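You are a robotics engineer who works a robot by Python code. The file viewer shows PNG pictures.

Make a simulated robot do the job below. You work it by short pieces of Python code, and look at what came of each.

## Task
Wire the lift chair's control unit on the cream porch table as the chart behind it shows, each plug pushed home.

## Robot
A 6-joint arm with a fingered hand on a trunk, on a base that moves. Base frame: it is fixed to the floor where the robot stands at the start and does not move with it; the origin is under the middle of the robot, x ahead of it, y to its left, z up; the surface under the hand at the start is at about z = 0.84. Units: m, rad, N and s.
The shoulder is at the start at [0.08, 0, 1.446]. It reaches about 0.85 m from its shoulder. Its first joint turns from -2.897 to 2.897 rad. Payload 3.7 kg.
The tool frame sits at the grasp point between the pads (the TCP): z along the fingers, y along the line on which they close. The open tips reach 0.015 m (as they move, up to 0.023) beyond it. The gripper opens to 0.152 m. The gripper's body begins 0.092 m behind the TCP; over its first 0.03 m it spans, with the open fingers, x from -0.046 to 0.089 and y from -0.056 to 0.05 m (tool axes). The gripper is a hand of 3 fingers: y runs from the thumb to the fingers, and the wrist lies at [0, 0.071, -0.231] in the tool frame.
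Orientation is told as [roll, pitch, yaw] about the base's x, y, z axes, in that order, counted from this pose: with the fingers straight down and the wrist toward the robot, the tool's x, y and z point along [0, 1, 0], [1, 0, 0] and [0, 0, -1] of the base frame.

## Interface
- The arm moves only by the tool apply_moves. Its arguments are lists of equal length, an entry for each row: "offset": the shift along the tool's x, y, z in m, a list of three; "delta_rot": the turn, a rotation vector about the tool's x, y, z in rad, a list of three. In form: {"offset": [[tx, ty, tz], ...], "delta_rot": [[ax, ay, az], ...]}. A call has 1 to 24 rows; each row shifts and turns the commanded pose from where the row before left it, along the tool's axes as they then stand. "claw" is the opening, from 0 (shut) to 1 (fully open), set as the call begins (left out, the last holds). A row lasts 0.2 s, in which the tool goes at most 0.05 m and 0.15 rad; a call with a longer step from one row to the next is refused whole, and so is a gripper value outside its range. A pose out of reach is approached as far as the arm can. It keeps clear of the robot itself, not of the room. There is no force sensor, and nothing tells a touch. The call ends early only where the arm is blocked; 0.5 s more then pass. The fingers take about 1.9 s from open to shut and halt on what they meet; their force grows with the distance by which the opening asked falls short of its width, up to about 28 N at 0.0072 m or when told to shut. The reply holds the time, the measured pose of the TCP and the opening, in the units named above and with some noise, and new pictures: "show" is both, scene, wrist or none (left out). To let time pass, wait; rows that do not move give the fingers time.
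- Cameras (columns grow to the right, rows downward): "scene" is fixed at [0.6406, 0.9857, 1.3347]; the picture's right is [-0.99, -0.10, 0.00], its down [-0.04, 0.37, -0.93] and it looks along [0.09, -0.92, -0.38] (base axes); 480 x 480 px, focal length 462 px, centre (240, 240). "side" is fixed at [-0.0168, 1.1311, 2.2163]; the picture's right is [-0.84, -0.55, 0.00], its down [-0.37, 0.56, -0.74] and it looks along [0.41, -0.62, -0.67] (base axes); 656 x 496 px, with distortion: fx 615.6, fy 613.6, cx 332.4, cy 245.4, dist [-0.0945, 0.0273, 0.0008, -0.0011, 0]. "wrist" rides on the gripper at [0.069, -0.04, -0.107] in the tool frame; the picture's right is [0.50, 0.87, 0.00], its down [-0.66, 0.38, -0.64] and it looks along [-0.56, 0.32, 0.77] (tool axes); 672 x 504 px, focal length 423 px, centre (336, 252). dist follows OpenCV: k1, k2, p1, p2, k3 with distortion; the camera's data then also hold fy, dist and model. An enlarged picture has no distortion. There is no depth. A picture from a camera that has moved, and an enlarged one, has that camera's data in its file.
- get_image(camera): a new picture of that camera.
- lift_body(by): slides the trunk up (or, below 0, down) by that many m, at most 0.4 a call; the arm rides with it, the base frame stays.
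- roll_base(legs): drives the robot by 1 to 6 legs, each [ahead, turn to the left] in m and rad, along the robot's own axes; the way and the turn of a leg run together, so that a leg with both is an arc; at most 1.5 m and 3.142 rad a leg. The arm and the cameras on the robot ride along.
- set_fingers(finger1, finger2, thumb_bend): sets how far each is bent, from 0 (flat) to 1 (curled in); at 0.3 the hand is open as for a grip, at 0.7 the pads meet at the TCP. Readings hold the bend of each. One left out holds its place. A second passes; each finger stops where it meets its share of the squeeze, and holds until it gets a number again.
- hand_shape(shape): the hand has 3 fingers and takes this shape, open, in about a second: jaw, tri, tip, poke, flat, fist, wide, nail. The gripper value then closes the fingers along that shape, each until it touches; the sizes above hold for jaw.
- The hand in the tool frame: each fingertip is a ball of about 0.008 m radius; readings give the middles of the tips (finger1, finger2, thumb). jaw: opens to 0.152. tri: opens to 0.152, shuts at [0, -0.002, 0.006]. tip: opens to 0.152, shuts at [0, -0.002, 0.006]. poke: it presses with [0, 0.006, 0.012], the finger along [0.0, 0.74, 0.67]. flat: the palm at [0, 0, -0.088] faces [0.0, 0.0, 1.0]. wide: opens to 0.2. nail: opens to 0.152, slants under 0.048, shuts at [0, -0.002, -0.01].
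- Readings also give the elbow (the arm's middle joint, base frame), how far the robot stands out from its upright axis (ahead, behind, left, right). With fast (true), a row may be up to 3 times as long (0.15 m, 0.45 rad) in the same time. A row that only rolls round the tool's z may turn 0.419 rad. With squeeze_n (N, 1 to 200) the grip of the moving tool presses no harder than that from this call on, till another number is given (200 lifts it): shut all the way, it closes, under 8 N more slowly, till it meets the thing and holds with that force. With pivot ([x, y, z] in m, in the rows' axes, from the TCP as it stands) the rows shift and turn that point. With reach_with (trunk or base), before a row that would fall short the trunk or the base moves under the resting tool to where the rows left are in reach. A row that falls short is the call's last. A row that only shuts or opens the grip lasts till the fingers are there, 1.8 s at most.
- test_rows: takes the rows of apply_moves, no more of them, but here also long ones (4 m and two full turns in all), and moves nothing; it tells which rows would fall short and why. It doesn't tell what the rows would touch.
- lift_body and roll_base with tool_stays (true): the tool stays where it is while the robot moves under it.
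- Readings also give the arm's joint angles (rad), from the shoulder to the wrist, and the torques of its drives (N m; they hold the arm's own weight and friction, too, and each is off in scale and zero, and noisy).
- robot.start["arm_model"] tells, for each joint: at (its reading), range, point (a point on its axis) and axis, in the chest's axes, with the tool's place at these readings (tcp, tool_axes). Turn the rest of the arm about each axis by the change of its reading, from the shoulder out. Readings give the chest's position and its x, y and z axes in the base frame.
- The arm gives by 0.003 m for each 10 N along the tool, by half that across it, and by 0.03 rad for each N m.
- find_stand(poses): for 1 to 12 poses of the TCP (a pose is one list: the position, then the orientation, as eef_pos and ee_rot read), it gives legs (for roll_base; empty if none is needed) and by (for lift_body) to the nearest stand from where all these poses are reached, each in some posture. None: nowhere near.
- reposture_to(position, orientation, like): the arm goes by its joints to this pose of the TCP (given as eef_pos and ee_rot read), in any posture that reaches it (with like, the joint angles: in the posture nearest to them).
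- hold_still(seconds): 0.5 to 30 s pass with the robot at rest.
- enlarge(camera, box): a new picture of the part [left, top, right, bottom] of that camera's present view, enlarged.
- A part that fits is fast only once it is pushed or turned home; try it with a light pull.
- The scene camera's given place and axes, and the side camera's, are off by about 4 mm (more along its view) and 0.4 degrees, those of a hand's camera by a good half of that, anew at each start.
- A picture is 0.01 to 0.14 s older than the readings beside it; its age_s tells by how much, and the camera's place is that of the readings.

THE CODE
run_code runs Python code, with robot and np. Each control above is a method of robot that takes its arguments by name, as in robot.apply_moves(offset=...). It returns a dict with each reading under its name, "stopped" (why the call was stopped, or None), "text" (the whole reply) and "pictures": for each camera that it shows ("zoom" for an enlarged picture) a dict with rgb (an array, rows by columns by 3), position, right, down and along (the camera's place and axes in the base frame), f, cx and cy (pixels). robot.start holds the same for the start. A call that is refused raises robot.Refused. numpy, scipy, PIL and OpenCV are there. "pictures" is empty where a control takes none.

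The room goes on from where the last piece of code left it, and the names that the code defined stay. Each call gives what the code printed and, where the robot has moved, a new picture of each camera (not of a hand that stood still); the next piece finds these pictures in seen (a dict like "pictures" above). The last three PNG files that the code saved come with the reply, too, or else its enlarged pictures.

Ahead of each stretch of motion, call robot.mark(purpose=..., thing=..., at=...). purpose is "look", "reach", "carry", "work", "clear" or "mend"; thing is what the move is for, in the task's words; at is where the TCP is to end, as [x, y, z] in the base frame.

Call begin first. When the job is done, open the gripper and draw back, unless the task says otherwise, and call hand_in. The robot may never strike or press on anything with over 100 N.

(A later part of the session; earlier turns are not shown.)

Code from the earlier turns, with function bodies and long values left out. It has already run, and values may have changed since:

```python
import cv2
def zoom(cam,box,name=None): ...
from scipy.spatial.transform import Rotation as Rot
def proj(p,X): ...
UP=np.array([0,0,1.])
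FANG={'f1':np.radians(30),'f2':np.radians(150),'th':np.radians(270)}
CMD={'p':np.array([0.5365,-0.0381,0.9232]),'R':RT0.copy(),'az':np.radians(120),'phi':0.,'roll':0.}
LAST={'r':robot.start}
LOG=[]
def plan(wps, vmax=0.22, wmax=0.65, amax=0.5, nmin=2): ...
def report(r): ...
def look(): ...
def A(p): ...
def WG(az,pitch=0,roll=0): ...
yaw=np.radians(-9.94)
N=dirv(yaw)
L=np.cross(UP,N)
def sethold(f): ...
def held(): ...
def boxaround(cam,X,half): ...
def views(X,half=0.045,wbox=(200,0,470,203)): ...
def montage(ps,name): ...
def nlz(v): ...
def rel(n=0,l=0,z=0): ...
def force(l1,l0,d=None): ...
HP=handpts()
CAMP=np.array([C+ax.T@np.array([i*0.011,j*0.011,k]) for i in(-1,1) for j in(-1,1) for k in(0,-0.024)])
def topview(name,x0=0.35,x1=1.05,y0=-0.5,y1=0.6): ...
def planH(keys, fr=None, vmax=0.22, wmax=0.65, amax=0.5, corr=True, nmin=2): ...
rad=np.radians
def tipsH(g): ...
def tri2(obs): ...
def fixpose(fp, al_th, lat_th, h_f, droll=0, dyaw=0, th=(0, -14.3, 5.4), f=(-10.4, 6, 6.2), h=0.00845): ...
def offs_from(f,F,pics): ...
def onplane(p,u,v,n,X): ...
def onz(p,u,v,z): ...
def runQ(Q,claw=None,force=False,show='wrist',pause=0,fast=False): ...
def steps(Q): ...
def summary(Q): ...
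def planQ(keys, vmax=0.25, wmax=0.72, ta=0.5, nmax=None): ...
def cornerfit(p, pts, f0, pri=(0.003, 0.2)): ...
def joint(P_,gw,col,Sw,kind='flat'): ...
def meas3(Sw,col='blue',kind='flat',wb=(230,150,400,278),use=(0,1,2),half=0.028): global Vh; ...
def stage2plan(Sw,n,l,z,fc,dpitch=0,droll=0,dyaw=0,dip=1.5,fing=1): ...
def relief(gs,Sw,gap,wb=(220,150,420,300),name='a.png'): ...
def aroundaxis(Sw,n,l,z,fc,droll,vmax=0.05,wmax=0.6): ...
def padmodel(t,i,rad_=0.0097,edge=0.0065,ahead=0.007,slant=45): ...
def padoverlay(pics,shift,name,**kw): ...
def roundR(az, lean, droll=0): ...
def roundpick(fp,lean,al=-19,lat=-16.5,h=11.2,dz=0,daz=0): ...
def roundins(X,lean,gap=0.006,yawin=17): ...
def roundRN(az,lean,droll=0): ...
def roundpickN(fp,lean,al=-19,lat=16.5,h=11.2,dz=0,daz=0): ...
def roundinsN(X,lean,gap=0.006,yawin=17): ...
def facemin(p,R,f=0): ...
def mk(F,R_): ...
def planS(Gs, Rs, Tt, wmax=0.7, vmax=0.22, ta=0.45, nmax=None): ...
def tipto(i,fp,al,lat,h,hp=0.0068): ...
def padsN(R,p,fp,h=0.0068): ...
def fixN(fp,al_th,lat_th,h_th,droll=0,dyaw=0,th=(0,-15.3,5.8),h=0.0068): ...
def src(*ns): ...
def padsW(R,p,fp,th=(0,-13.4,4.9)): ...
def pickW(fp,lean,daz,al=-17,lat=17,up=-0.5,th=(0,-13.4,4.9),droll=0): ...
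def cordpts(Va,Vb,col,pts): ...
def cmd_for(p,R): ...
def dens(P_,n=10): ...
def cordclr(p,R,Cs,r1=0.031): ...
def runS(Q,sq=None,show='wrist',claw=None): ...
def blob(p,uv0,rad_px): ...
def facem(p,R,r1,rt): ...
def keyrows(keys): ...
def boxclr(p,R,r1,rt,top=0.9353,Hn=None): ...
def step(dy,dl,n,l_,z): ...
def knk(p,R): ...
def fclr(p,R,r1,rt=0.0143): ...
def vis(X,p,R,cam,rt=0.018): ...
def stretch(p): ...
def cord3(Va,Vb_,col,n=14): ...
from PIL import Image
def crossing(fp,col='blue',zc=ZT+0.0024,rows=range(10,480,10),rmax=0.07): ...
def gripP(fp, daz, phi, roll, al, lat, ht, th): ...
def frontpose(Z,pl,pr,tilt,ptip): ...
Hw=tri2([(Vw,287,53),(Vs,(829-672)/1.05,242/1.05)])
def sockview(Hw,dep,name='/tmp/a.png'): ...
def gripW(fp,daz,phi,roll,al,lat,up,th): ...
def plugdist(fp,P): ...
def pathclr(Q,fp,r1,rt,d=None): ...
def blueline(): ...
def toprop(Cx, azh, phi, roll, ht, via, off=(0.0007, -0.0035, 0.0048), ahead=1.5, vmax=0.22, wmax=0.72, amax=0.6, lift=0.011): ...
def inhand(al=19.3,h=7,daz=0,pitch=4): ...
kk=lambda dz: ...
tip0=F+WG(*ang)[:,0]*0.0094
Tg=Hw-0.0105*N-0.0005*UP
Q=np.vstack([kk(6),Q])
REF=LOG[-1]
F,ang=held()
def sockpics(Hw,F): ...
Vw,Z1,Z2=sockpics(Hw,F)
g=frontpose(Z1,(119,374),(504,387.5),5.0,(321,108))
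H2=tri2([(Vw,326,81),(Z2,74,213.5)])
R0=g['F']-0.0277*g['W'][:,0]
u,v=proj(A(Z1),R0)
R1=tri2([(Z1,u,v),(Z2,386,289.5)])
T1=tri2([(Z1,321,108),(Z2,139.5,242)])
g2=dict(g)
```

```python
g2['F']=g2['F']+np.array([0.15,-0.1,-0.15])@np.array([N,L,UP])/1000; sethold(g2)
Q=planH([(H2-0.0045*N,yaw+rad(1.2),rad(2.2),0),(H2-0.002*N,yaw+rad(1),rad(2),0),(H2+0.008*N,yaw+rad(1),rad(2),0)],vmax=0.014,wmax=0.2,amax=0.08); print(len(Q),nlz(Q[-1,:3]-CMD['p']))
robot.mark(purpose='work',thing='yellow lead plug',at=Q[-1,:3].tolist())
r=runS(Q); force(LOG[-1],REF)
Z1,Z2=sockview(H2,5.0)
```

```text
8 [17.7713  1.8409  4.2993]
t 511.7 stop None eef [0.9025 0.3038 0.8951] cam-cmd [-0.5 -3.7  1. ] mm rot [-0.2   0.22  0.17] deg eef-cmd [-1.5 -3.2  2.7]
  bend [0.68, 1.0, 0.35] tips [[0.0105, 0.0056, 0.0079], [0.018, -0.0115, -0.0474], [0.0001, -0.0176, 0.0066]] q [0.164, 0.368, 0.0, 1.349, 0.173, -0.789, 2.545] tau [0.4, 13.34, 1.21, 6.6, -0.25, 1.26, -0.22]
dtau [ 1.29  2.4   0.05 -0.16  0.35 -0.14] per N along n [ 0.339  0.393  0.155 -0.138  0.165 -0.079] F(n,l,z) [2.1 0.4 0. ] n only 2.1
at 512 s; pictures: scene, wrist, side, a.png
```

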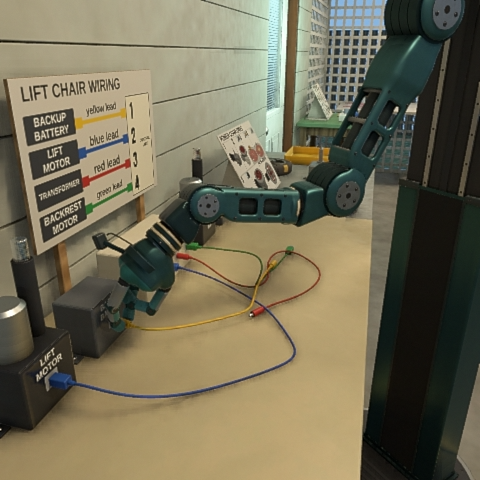

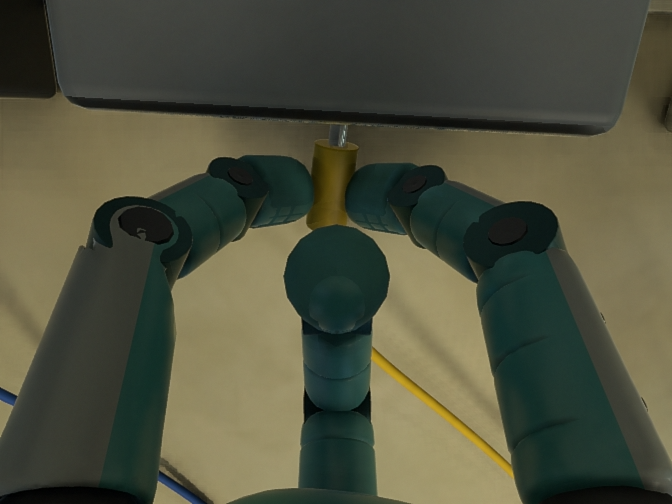

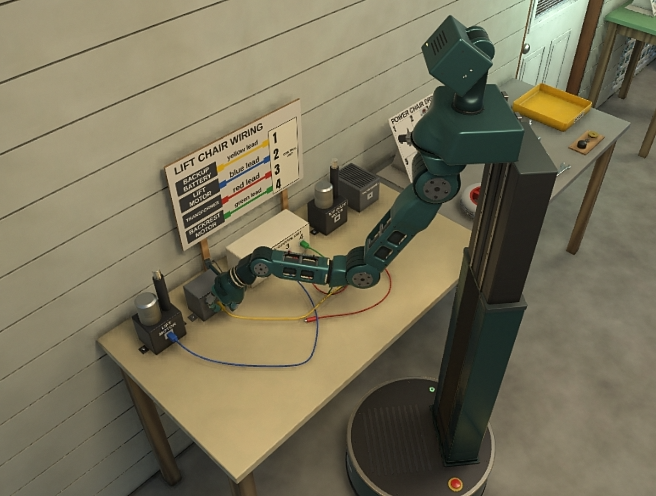

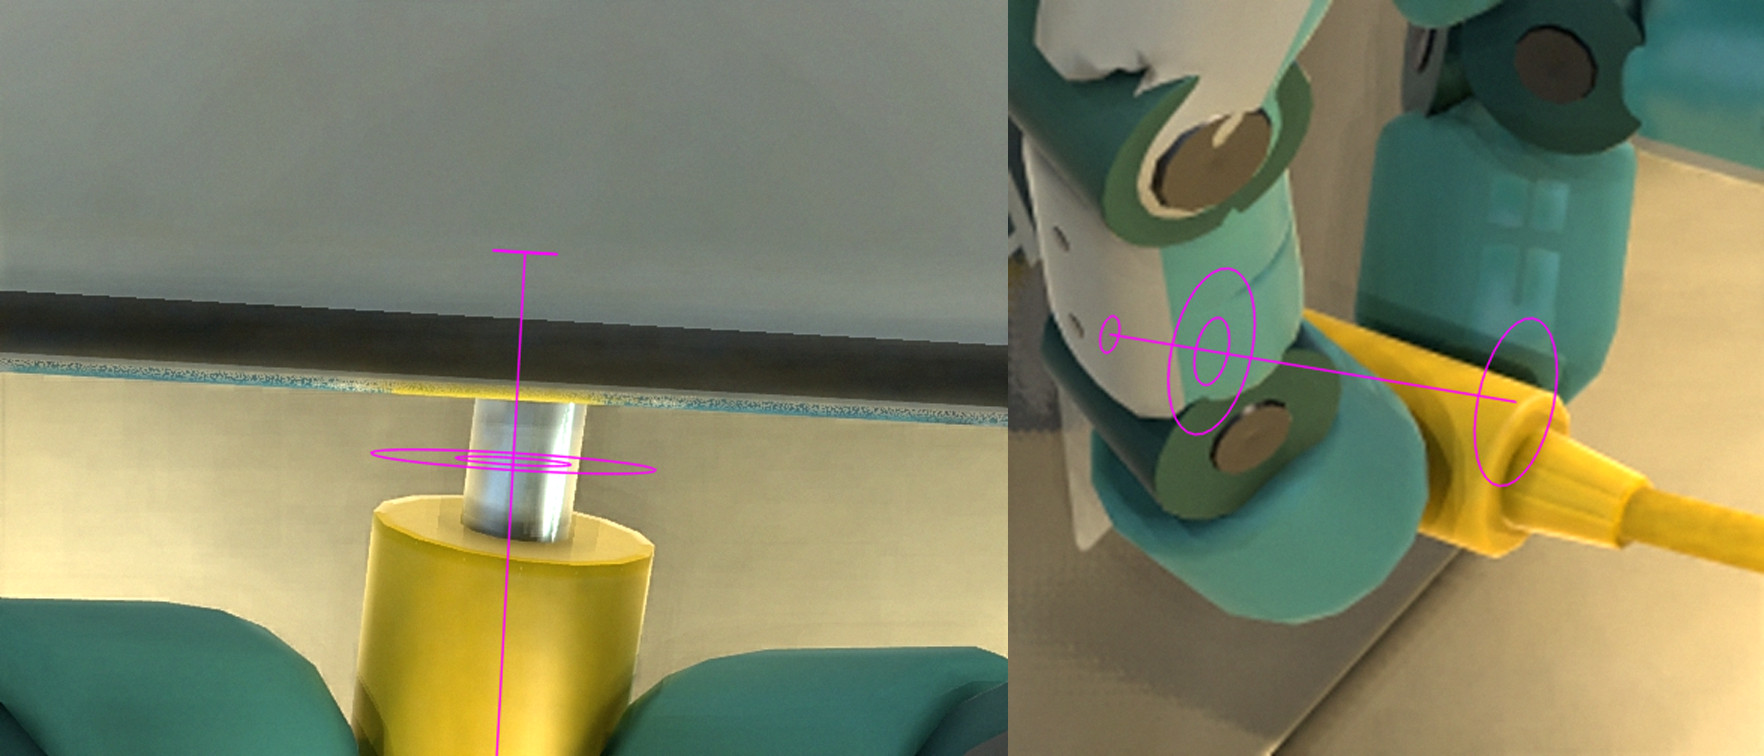

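```python
t_=robot.test_rows(offset=[[0,0,0]],delta_rot=[[0,0,0]])
Z1=zoom('wrist',(295,110,375,170)); Z2=zoom('scene',boxaround('scene',Hw-0.025*N,0.033))
Image.fromarray(np.hstack([cv2.resize(stretch(Z1),(1008,756),interpolation=cv2.INTER_CUBIC),cv2.resize(stretch(Z2),(756,756),interpolation=cv2.INTER_CUBIC)])).save('/tmp/a.png')
```

```text
at 512 s; pictures: scene, wrist, side, a.png
```

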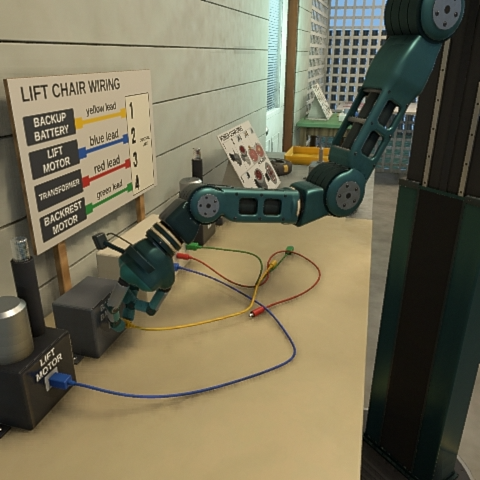

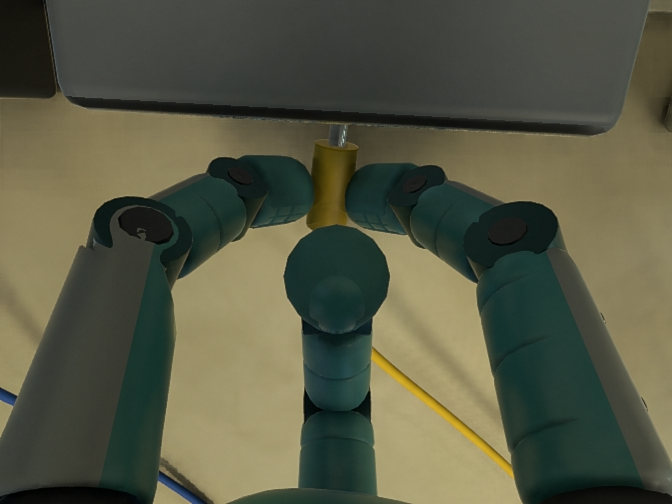

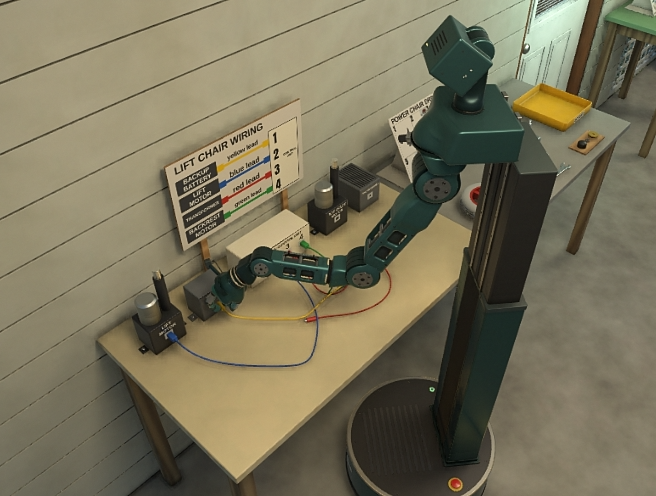

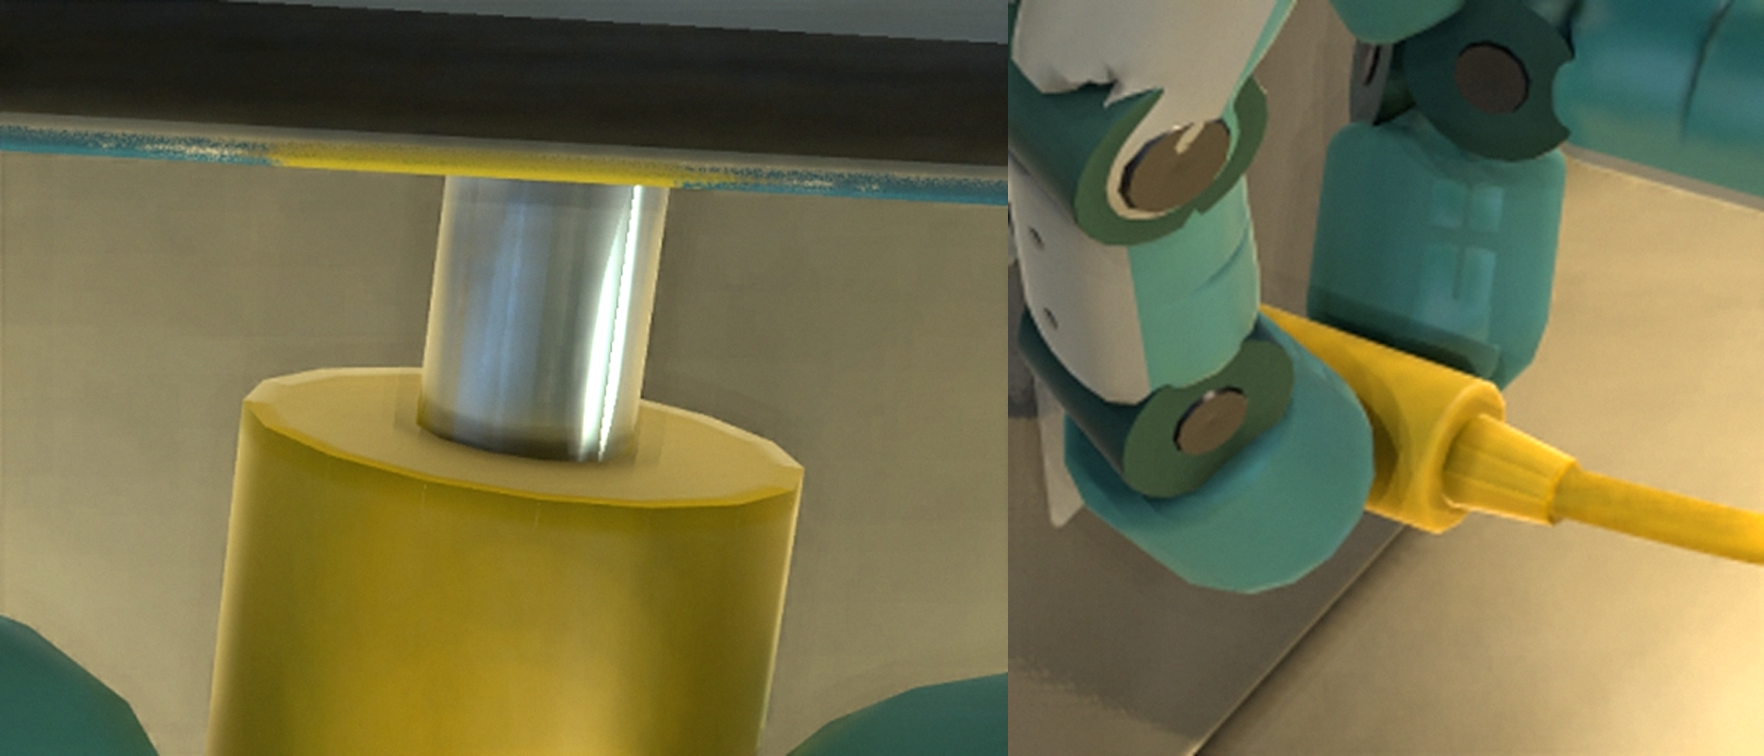

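```python
look(); g=frontpose(Z1,(243/1.5,405/1.5),(804/1.5,470/1.5),11.8,(556/1.5,182/1.5)); tipsH(g); print(nlz(g['tip']-H2))
R0=g['F']-0.0277*g['W'][:,0]; u,v=proj(A(Z1),R0); R1=tri2([(Z1,u,v),(Z2,(1463-1008)/1.575,455/1.575)]); print('rear fix',nlz(R1-R0),'tip',nlz(g['tip']+R1-R0-H2),'rear',nlz(R1-H2))
```

```text
cam-cmd [-0.2 -3.8  1.3] rot [-0.19  0.15  0.16]
dist 132.5 [0.928  0.3005 0.8895] [-14.   7.   0.]
f1 [-14.3 -12.    0.7] over table 49.8
th [-15.3  13.3   3.4] over table 52.3
[ 1.6578 -0.9517  1.2591]
rear fix [ 0.4462  0.5955 -1.1447] tip [ 2.1041 -0.3562  0.1144] rear [-34.6229   2.2525  -4.4388]
at 512 s; pictures: none, as the robot has not moved
```

```python
for l_ in LOG:
    if 24<l_['t']<66:
        t=l_['fingertips']; print('%.1f'%l_['t'],l_['bend'],'r1 %.1f z %.1f'%((np.array(t[0][:2])@[0.866,0.5])*1000,t[0][2]*1000),'th %.1f z %.1f'%(t[2][1]*1000,t[2][2]*1000),l_['eef_pos'],l_['ee_rot'],l_['joint torques'])
```

```text
24.1 [0.62, 0.95, 0.58] r1 23.2 z 6.9 th -25.8 z 0.6 [0.8403, 0.0313, 0.8855] [0.672, 0.223, -2.353] [-0.23, 8.09, 1.12, 5.9, -0.22, 0.9, -0.12]
26.2 [0.61, 0.95, 0.58] r1 24.4 z 7.2 th -25.2 z 0.3 [0.8396, 0.0414, 0.8495] [0.519, 0.096, -1.741] [0.01, 10.32, 1.22, 5.98, 0.38, 0.18, -0.02]
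26.9 [0.61, 0.95, 0.58] r1 24.4 z 7.2 th -23.8 z -2.4 [0.8398, 0.0418, 0.8462] [0.518, 0.098, -1.744] [-0.84, 9.76, 1.05, 4.56, 0.29, 0.32, -0.06]
28.2 [0.66, 0.95, 0.84] r1 17.7 z 4.3 th 13.0 z -10.8 [0.8435, 0.0409, 0.8488] [0.526, 0.089, -1.742] [-1.37, 4.78, 1.39, 2.12, 0.26, -0.69, 0.66]
29.9 [0.72, 0.96, 0.81] r1 6.5 z 0.3 th 10.7 z -11.4 [0.838, 0.0431, 0.8683] [0.517, 0.088, -1.742] [0.07, 9.94, 1.18, 5.52, 0.55, 0.39, -0.09]
30.8 [0.61, 0.95, 0.61] r1 25.6 z 5.7 th -19.6 z 0.0 [0.8376, 0.0428, 0.8697] [0.517, 0.088, -1.743] [-0.38, 9.5, 1.23, 5.64, 0.44, 0.29, -0.07]
32.8 [0.61, 0.95, 0.58] r1 25.6 z 5.7 th -24.6 z 0.2 [0.8262, 0.0294, 0.8489] [0.484, 0.155, -1.176] [-0.5, 12.78, 1.73, 4.59, 0.59, -0.3, -0.01]
34.1 [0.64, 0.95, 0.79] r1 17.1 z 9.8 th 8.5 z -8.8 [0.8313, 0.0287, 0.854] [0.497, 0.149, -1.178] [-0.16, 6.68, 1.1, 0.31, -0.56, -0.79, 1.01]
35.5 [0.7, 0.95, 0.7] r1 8.7 z 6.8 th -6.4 z 2.3 [0.8232, 0.0311, 0.8759] [0.484, 0.154, -1.181] [-0.3, 11.51, 1.48, 4.88, 0.67, -0.31, 0.03]
36.5 [0.6, 0.95, 0.65] r1 27.9 z 5.6 th -14.1 z -0.3 [0.823, 0.031, 0.8756] [0.484, 0.153, -1.181] [-0.09, 11.61, 1.52, 4.22, 0.66, -0.15, -0.02]
39.1 [0.6, 0.95, 0.65] r1 27.9 z 5.6 th -14.1 z -0.3 [0.8242, 0.0315, 0.8756] [0.486, 0.153, -1.18] [-0.25, 7.19, 1.15, 4.37, 0.65, -0.09, -0.09]
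40.7 [0.6, 0.95, 0.64] r1 27.9 z 5.6 th -14.3 z -2.2 [0.8265, 0.0263, 0.8477] [0.484, 0.143, -1.01] [-0.51, 9.76, 1.01, 3.96, 0.54, -0.19, -0.1]
41.3 [0.6, 0.95, 0.64] r1 27.9 z 5.6 th -14.9 z 0.3 [0.8309, 0.026, 0.8489] [0.482, 0.141, -1.008] [-0.07, 9.15, 1.17, 4.26, 0.58, -0.32, 0.01]
42.6 [0.67, 0.95, 0.62] r1 12.7 z 7.2 th -15.2 z -2.9 [0.8321, 0.0243, 0.8522] [0.494, 0.136, -1.008] [-0.49, 4.48, 0.69, 1.49, -0.51, -0.78, 0.8]
44.0 [0.59, 0.95, 0.66] r1 28.2 z 7.0 th -7.2 z -3.6 [0.8295, 0.0263, 0.8488] [0.485, 0.143, -1.01] [-0.81, 9.58, 1.69, 4.6, 0.47, -0.14, -0.03]
45.4 [0.59, 0.95, 0.64] r1 28.9 z 6.5 th -15.5 z 0.2 [0.8276, 0.0257, 0.8805] [0.485, 0.144, -1.01] [-0.61, 9.38, 1.1, 4.49, 0.5, -0.09, -0.12]
47.8 [0.66, 0.65, 0.65] r1 16.9 z 6.6 th -16.8 z 5.7 [0.828, 0.0256, 0.8804] [0.485, 0.143, -1.01] [-0.45, 9.54, 1.36, 4.28, 0.66, -0.16, 0.02]
49.1 [0.6, 0.89, 0.66] r1 27.1 z 6.5 th -16.8 z 5.7 [0.828, 0.0256, 0.8804] [0.485, 0.143, -1.01] [-0.26, 8.71, 0.83, 4.5, 0.63, -0.21, -0.01]
50.1 [0.6, 0.95, 0.67] r1 27.1 z 6.5 th -16.8 z 5.7 [0.828, 0.0256, 0.8804] [0.485, 0.143, -1.01] [-0.46, 9.12, 1.15, 4.16, 0.63, -0.2, -0.03]
51.6 [0.6, 0.95, 0.67] r1 26.8 z 5.3 th -15.9 z 6.2 [0.8233, 0.0323, 0.8526] [0.443, 0.21, -1.056] [-0.89, 7.94, 1.05, 3.28, 0.36, -0.46, 0.23]
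52.9 [0.6, 0.95, 0.35] r1 25.6 z 6.7 th -17.0 z 6.0 [0.8276, 0.0247, 0.8517] [0.442, 0.214, -1.055] [-0.05, 10.07, 0.94, 3.65, 0.21, 0.06, 0.01]
54.2 [0.71, 0.95, 0.35] r1 8.2 z 5.4 th -19.7 z 6.3 [0.8286, 0.0245, 0.8531] [0.445, 0.211, -1.057] [-1.11, 7.42, 1.01, 3.04, 0.19, -0.43, 0.25]
56.8 [0.71, 0.95, 0.35] r1 6.6 z 4.4 th -19.7 z 6.3 [0.8289, 0.0154, 0.8978] [0.412, 0.207, -1.914] [-0.82, 5.23, 1.61, 5.34, 0.67, 0.4, 0.01]
58.1 [0.71, 0.95, 0.35] r1 6.6 z 4.4 th -19.7 z 6.3 [0.849, 0.0117, 0.8968] [0.385, 0.205, -1.898] [-0.64, 6.62, 0.75, 4.85, 0.59, 0.32, -0.03]
58.8 [0.71, 0.95, 0.35] r1 6.4 z 4.7 th -19.7 z 6.3 [0.8508, 0.0101, 0.8973] [0.383, 0.204, -1.897] [0.51, 8.66, 0.99, 5.59, 0.55, 0.68, -0.26]
59.3 [0.71, 0.95, 0.35] r1 6.4 z 4.7 th -19.7 z 6.3 [0.8528, 0.0102, 0.8965] [0.382, 0.205, -1.897] [0.13, 9.18, 0.82, 6.73, 0.58, 1.0, -0.4]
60.2 [0.71, 0.95, 0.35] r1 6.1 z 5.3 th -21.6 z 7.0 [0.8561, 0.0089, 0.8957] [0.38, 0.205, -1.897] [-0.2, 10.37, 0.53, 7.05, 0.74, 1.3, -0.58]
60.9 [0.71, 0.95, 0.35] r1 6.4 z 5.3 th -19.7 z 7.4 [0.8539, 0.0098, 0.896] [0.388, 0.205, -1.898] [-1.07, 4.63, 1.04, 4.96, 0.67, -0.16, 0.26]
61.9 [0.75, 0.95, 0.67] r1 -3.2 z 0.3 th -16.2 z 4.6 [0.8376, 0.0153, 0.8962] [0.387, 0.205, -1.896] [-0.25, 6.32, 1.08, 5.26, 0.57, 0.29, 0.01]
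63.1 [0.61, 0.95, 0.59] r1 25.7 z 5.9 th -23.7 z 0.4 [0.838, 0.0148, 0.8964] [0.387, 0.205, -1.896] [-0.21, 5.39, 1.04, 5.48, 0.54, 0.33, 0.0]
65.2 [0.61, 0.95, 0.59] r1 25.4 z 6.2 th -23.7 z 0.4 [0.8335, 0.0208, 0.8816] [0.571, 0.064, -2.314] [-0.76, 5.34, 0.86, 5.95, -0.09, 0.88, -0.09]
65.9 [0.61, 0.95, 0.59] r1 25.4 z 6.2 th -23.7 z 0.4 [0.834, 0.0245, 0.8819] [0.572, 0.066, -2.321] [-0.75, 4.74, 1.38, 5.89, -0.18, 0.82, -0.09]
at 512 s; pictures: none, as the robot has not moved
```

```python
r=runS(plan([rel(0,-3.3,2.2)],vmax=0.02,amax=0.1),sq=200,show='none')
r=robot.set_fingers(finger1=0.685); report(r)
Z1=zoom('wrist',(275,100,395,190)); Z2=zoom('scene',boxaround('scene',Hw-0.025*N,0.033))
Image.fromarray(np.hstack([cv2.resize(stretch(Z1),(1008,756),interpolation=cv2.INTER_CUBIC),cv2.resize(stretch(Z2),(756,756),interpolation=cv2.INTER_CUBIC)])).save('/tmp/a.png')
```

```text
t 513.0 stop None eef [0.903  0.2995 0.8971] eef-cmd [-0.4 -4.3  2.5]
  bend [0.69, 1.0, 0.35] tips [[0.0094, 0.0063, 0.0059], [0.018, -0.0115, -0.0474], [-0.0003, -0.0166, 0.0056]] q [0.173, 0.361, 0.0, 1.368, 0.18, -0.801, 2.536] tau [-0.52, 11.53, 1.42, 5.23, -0.08, 0.75, 0.07]
t 513.9 stop None eef [0.9026 0.2996 0.8968] eef-cmd [-0.8 -4.2  2.2]
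  bend [0.68, 1.0, 0.35] tips [[0.01, 0.0066, 0.0057], [0.018, -0.0115, -0.0474], [-0.0003, -0.0166, 0.0056]] q [0.173, 0.361, 0.0, 1.368, 0.18, -0.803, 2.536] tau [-0.28, 11.66, 0.77, 5.84, -0.05, 0.83, 0.01]
at 514 s; pictures: scene, wrist, side, a.png
```

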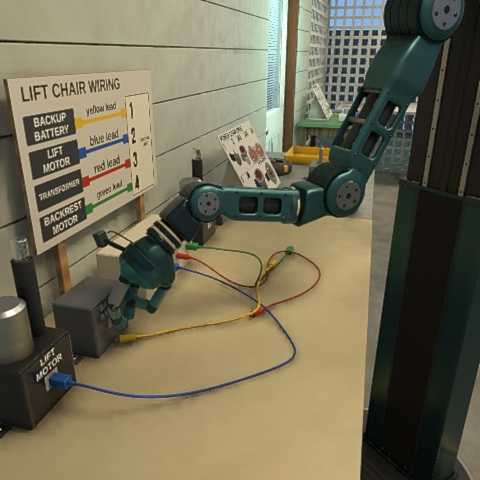

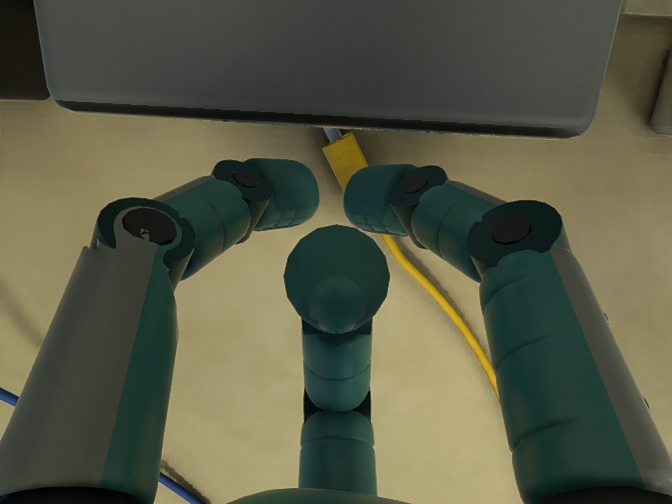

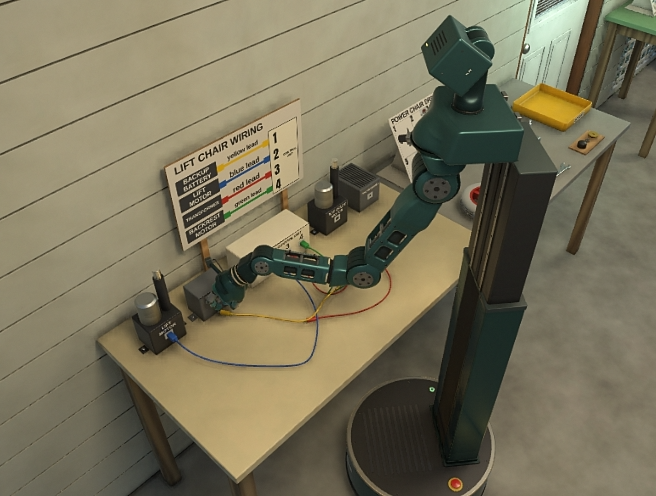

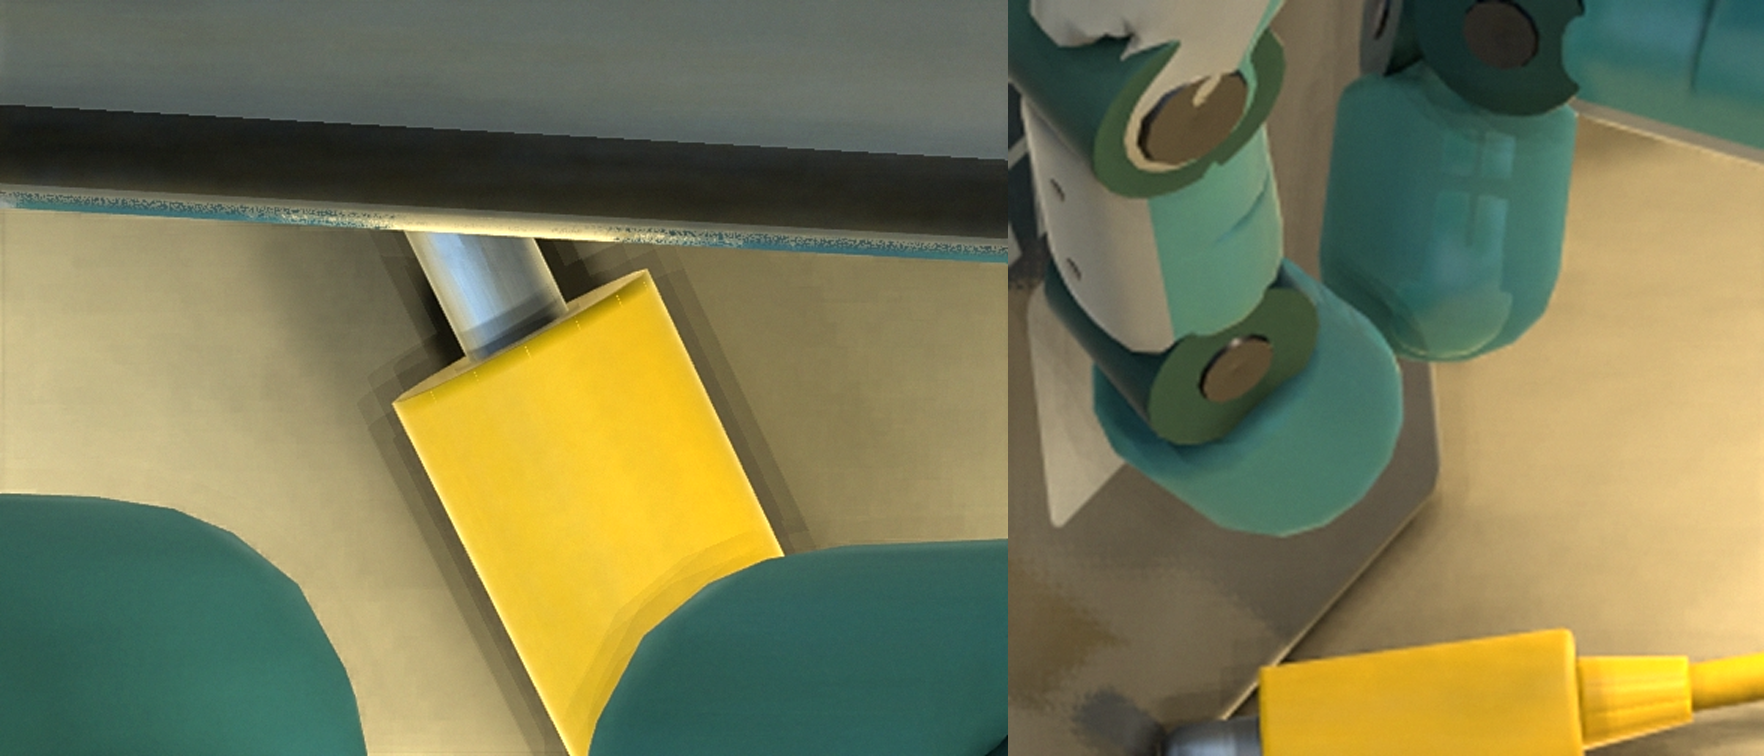

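```python
for l_ in LOG:
    if l_['t']<24.5:
        t=l_['fingertips']; print('%.1f'%l_['t'],l_['bend'],'r1 %.1f z %.1f'%((np.array(t[0][:2])@[0.866,0.5])*1000,t[0][2]*1000),'r2 %.1f z %.1f'%((np.array(t[1][:2])@[-0.866,0.5])*1000,t[1][2]*1000),'th %.1f z %.1f'%(t[2][1]*1000,t[2][2]*1000),l_['eef_pos'])
print(FANG, np.round(HP,3).tolist(), np.round(CAMP,3).tolist())
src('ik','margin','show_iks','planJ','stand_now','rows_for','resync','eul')
```

```text
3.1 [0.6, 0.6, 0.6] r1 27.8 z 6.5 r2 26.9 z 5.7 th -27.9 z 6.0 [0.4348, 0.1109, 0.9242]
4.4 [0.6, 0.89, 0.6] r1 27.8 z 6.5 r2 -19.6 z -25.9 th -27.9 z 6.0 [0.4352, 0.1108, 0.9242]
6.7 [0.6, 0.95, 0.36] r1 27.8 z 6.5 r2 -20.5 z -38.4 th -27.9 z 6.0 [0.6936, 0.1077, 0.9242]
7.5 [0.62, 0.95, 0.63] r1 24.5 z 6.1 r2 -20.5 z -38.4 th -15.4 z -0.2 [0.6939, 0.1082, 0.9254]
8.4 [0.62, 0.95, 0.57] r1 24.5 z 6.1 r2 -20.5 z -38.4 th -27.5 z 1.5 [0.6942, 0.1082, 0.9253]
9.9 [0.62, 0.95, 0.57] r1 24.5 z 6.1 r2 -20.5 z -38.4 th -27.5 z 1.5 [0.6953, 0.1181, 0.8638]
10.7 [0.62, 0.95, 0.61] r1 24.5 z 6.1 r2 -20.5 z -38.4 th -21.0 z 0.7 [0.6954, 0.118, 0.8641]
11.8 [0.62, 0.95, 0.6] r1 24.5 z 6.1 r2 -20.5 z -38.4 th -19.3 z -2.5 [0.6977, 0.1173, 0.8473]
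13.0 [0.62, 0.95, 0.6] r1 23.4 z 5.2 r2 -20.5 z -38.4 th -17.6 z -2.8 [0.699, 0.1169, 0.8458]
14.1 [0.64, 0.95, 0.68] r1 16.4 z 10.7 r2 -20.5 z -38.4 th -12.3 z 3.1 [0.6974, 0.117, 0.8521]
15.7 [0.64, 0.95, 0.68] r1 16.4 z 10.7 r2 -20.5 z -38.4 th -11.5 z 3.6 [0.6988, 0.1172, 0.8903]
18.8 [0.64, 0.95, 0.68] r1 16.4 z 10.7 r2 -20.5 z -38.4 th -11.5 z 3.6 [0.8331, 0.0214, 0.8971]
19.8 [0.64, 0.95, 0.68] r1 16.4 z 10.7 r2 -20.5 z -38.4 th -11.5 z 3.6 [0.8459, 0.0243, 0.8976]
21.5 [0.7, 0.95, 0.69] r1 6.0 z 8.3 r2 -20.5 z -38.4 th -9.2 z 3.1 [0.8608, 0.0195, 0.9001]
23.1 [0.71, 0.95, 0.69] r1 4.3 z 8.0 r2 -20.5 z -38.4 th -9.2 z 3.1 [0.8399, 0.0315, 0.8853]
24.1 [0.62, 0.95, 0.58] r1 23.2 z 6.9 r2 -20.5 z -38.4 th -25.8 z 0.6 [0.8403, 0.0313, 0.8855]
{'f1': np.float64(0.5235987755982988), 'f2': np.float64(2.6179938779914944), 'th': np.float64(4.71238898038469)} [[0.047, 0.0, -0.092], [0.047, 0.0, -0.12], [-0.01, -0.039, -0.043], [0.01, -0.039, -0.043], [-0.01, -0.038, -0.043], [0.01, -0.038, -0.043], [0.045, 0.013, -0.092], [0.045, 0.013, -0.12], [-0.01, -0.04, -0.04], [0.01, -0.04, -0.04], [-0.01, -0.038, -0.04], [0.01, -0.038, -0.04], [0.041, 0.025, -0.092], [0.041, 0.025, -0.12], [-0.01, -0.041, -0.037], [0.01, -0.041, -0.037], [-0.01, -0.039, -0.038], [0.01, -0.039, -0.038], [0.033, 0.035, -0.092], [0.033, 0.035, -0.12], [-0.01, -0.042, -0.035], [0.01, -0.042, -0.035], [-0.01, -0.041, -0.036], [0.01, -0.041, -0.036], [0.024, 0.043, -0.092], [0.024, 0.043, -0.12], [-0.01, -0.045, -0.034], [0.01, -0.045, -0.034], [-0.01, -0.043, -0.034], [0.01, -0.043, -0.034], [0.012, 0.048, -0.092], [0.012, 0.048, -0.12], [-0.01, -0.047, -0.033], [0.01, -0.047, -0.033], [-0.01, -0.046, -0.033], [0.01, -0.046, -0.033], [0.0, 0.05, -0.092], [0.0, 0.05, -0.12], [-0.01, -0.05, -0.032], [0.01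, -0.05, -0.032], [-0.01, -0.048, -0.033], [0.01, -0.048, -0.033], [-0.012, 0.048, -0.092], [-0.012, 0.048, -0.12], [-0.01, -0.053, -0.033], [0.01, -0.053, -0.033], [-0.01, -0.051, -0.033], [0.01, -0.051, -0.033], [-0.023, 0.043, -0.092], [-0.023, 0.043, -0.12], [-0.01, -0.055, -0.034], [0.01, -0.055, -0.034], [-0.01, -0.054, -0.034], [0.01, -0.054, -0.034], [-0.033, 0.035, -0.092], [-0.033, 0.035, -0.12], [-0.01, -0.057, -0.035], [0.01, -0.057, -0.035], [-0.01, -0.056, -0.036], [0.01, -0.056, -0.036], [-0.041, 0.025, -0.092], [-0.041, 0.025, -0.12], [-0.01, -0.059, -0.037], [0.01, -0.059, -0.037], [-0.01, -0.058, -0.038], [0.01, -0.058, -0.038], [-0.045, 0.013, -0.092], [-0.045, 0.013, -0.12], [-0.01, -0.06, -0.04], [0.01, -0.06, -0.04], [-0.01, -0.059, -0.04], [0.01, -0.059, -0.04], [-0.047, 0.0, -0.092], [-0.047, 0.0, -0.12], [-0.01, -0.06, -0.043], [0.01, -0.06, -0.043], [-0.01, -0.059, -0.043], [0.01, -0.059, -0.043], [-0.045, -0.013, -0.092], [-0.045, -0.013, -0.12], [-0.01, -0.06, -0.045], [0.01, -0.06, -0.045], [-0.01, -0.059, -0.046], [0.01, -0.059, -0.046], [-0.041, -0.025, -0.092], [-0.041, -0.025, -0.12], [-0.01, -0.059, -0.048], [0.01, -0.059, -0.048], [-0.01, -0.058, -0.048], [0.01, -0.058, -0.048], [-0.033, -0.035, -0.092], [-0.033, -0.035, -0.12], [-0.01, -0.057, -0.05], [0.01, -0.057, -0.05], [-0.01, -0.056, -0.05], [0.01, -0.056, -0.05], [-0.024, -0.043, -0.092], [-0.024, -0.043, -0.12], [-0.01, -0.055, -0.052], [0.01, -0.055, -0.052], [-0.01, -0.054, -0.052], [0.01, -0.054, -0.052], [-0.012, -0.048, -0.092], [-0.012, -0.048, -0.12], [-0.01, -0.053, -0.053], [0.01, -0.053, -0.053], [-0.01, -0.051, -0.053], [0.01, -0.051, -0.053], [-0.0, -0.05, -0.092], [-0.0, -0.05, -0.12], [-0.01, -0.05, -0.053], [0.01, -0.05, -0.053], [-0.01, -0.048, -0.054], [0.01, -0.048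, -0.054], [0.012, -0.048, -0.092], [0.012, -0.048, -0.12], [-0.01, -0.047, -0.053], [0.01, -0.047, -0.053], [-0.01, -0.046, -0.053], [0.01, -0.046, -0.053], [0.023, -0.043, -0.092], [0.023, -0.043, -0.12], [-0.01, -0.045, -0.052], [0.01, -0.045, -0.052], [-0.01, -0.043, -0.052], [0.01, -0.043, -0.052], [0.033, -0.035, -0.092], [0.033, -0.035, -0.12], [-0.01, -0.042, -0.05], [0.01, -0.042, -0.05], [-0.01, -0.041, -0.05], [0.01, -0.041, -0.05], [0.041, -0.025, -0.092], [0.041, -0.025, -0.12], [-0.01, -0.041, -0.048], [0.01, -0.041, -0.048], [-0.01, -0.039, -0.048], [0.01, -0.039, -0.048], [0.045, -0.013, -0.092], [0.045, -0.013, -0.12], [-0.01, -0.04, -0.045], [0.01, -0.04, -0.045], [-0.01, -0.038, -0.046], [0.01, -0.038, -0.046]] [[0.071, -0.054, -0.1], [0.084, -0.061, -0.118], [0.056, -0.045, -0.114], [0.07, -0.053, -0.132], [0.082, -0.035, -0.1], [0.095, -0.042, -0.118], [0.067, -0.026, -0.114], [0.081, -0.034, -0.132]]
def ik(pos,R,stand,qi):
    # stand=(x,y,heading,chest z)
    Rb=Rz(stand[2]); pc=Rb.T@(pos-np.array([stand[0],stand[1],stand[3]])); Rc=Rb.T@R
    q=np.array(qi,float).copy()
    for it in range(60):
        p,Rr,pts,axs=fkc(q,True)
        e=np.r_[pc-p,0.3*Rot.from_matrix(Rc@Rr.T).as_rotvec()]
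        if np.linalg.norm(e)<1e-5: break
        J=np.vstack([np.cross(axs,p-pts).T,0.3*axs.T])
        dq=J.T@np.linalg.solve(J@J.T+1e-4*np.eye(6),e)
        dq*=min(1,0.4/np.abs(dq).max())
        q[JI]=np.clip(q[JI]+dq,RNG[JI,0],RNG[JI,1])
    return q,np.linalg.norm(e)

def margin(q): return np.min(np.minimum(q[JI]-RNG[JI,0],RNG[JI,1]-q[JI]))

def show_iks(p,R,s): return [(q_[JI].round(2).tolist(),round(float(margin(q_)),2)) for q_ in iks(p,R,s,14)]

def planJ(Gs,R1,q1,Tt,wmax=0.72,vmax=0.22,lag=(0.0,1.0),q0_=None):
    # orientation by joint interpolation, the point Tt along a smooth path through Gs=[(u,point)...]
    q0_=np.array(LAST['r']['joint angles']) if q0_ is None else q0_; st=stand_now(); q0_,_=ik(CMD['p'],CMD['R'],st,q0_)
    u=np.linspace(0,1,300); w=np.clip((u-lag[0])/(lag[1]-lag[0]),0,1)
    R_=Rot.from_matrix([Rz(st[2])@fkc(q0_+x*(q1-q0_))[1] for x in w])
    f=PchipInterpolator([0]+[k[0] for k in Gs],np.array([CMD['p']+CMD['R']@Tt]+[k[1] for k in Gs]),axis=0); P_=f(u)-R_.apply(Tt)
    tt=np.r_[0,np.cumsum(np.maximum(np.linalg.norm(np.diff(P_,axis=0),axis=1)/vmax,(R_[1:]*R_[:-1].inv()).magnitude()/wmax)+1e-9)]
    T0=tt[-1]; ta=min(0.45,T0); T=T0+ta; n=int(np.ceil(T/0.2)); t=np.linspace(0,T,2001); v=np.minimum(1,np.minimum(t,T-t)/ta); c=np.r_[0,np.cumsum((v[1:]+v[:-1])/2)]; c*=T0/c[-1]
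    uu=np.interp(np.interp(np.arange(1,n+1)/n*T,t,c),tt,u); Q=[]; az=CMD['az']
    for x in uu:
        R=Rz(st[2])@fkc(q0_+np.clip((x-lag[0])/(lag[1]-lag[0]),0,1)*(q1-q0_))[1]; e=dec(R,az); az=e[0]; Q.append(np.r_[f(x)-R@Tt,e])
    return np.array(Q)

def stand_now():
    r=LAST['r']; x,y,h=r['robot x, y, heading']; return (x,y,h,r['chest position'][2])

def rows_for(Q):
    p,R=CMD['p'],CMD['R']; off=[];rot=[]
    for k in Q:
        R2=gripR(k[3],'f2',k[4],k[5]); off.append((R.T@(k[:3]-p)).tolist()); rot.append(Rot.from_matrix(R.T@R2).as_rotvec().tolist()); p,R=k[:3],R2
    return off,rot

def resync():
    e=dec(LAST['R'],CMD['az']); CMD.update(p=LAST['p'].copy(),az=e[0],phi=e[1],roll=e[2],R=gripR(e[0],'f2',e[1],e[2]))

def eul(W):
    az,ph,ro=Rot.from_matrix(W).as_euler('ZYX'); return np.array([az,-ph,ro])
at 514 s; pictures: none, as the robot has not moved
```

```python
topview('/tmp/a.png')
Vs=views(np.array([0.915,0.30,0.85]),0.06)
pw=look()
montage([pw]+Vs,'/tmp/b.png')
```

```text
cam-cmd [ 0.6 -4.1  2.1] rot [-0.15  0.27  0.11]
at 514 s; pictures: a.png
```

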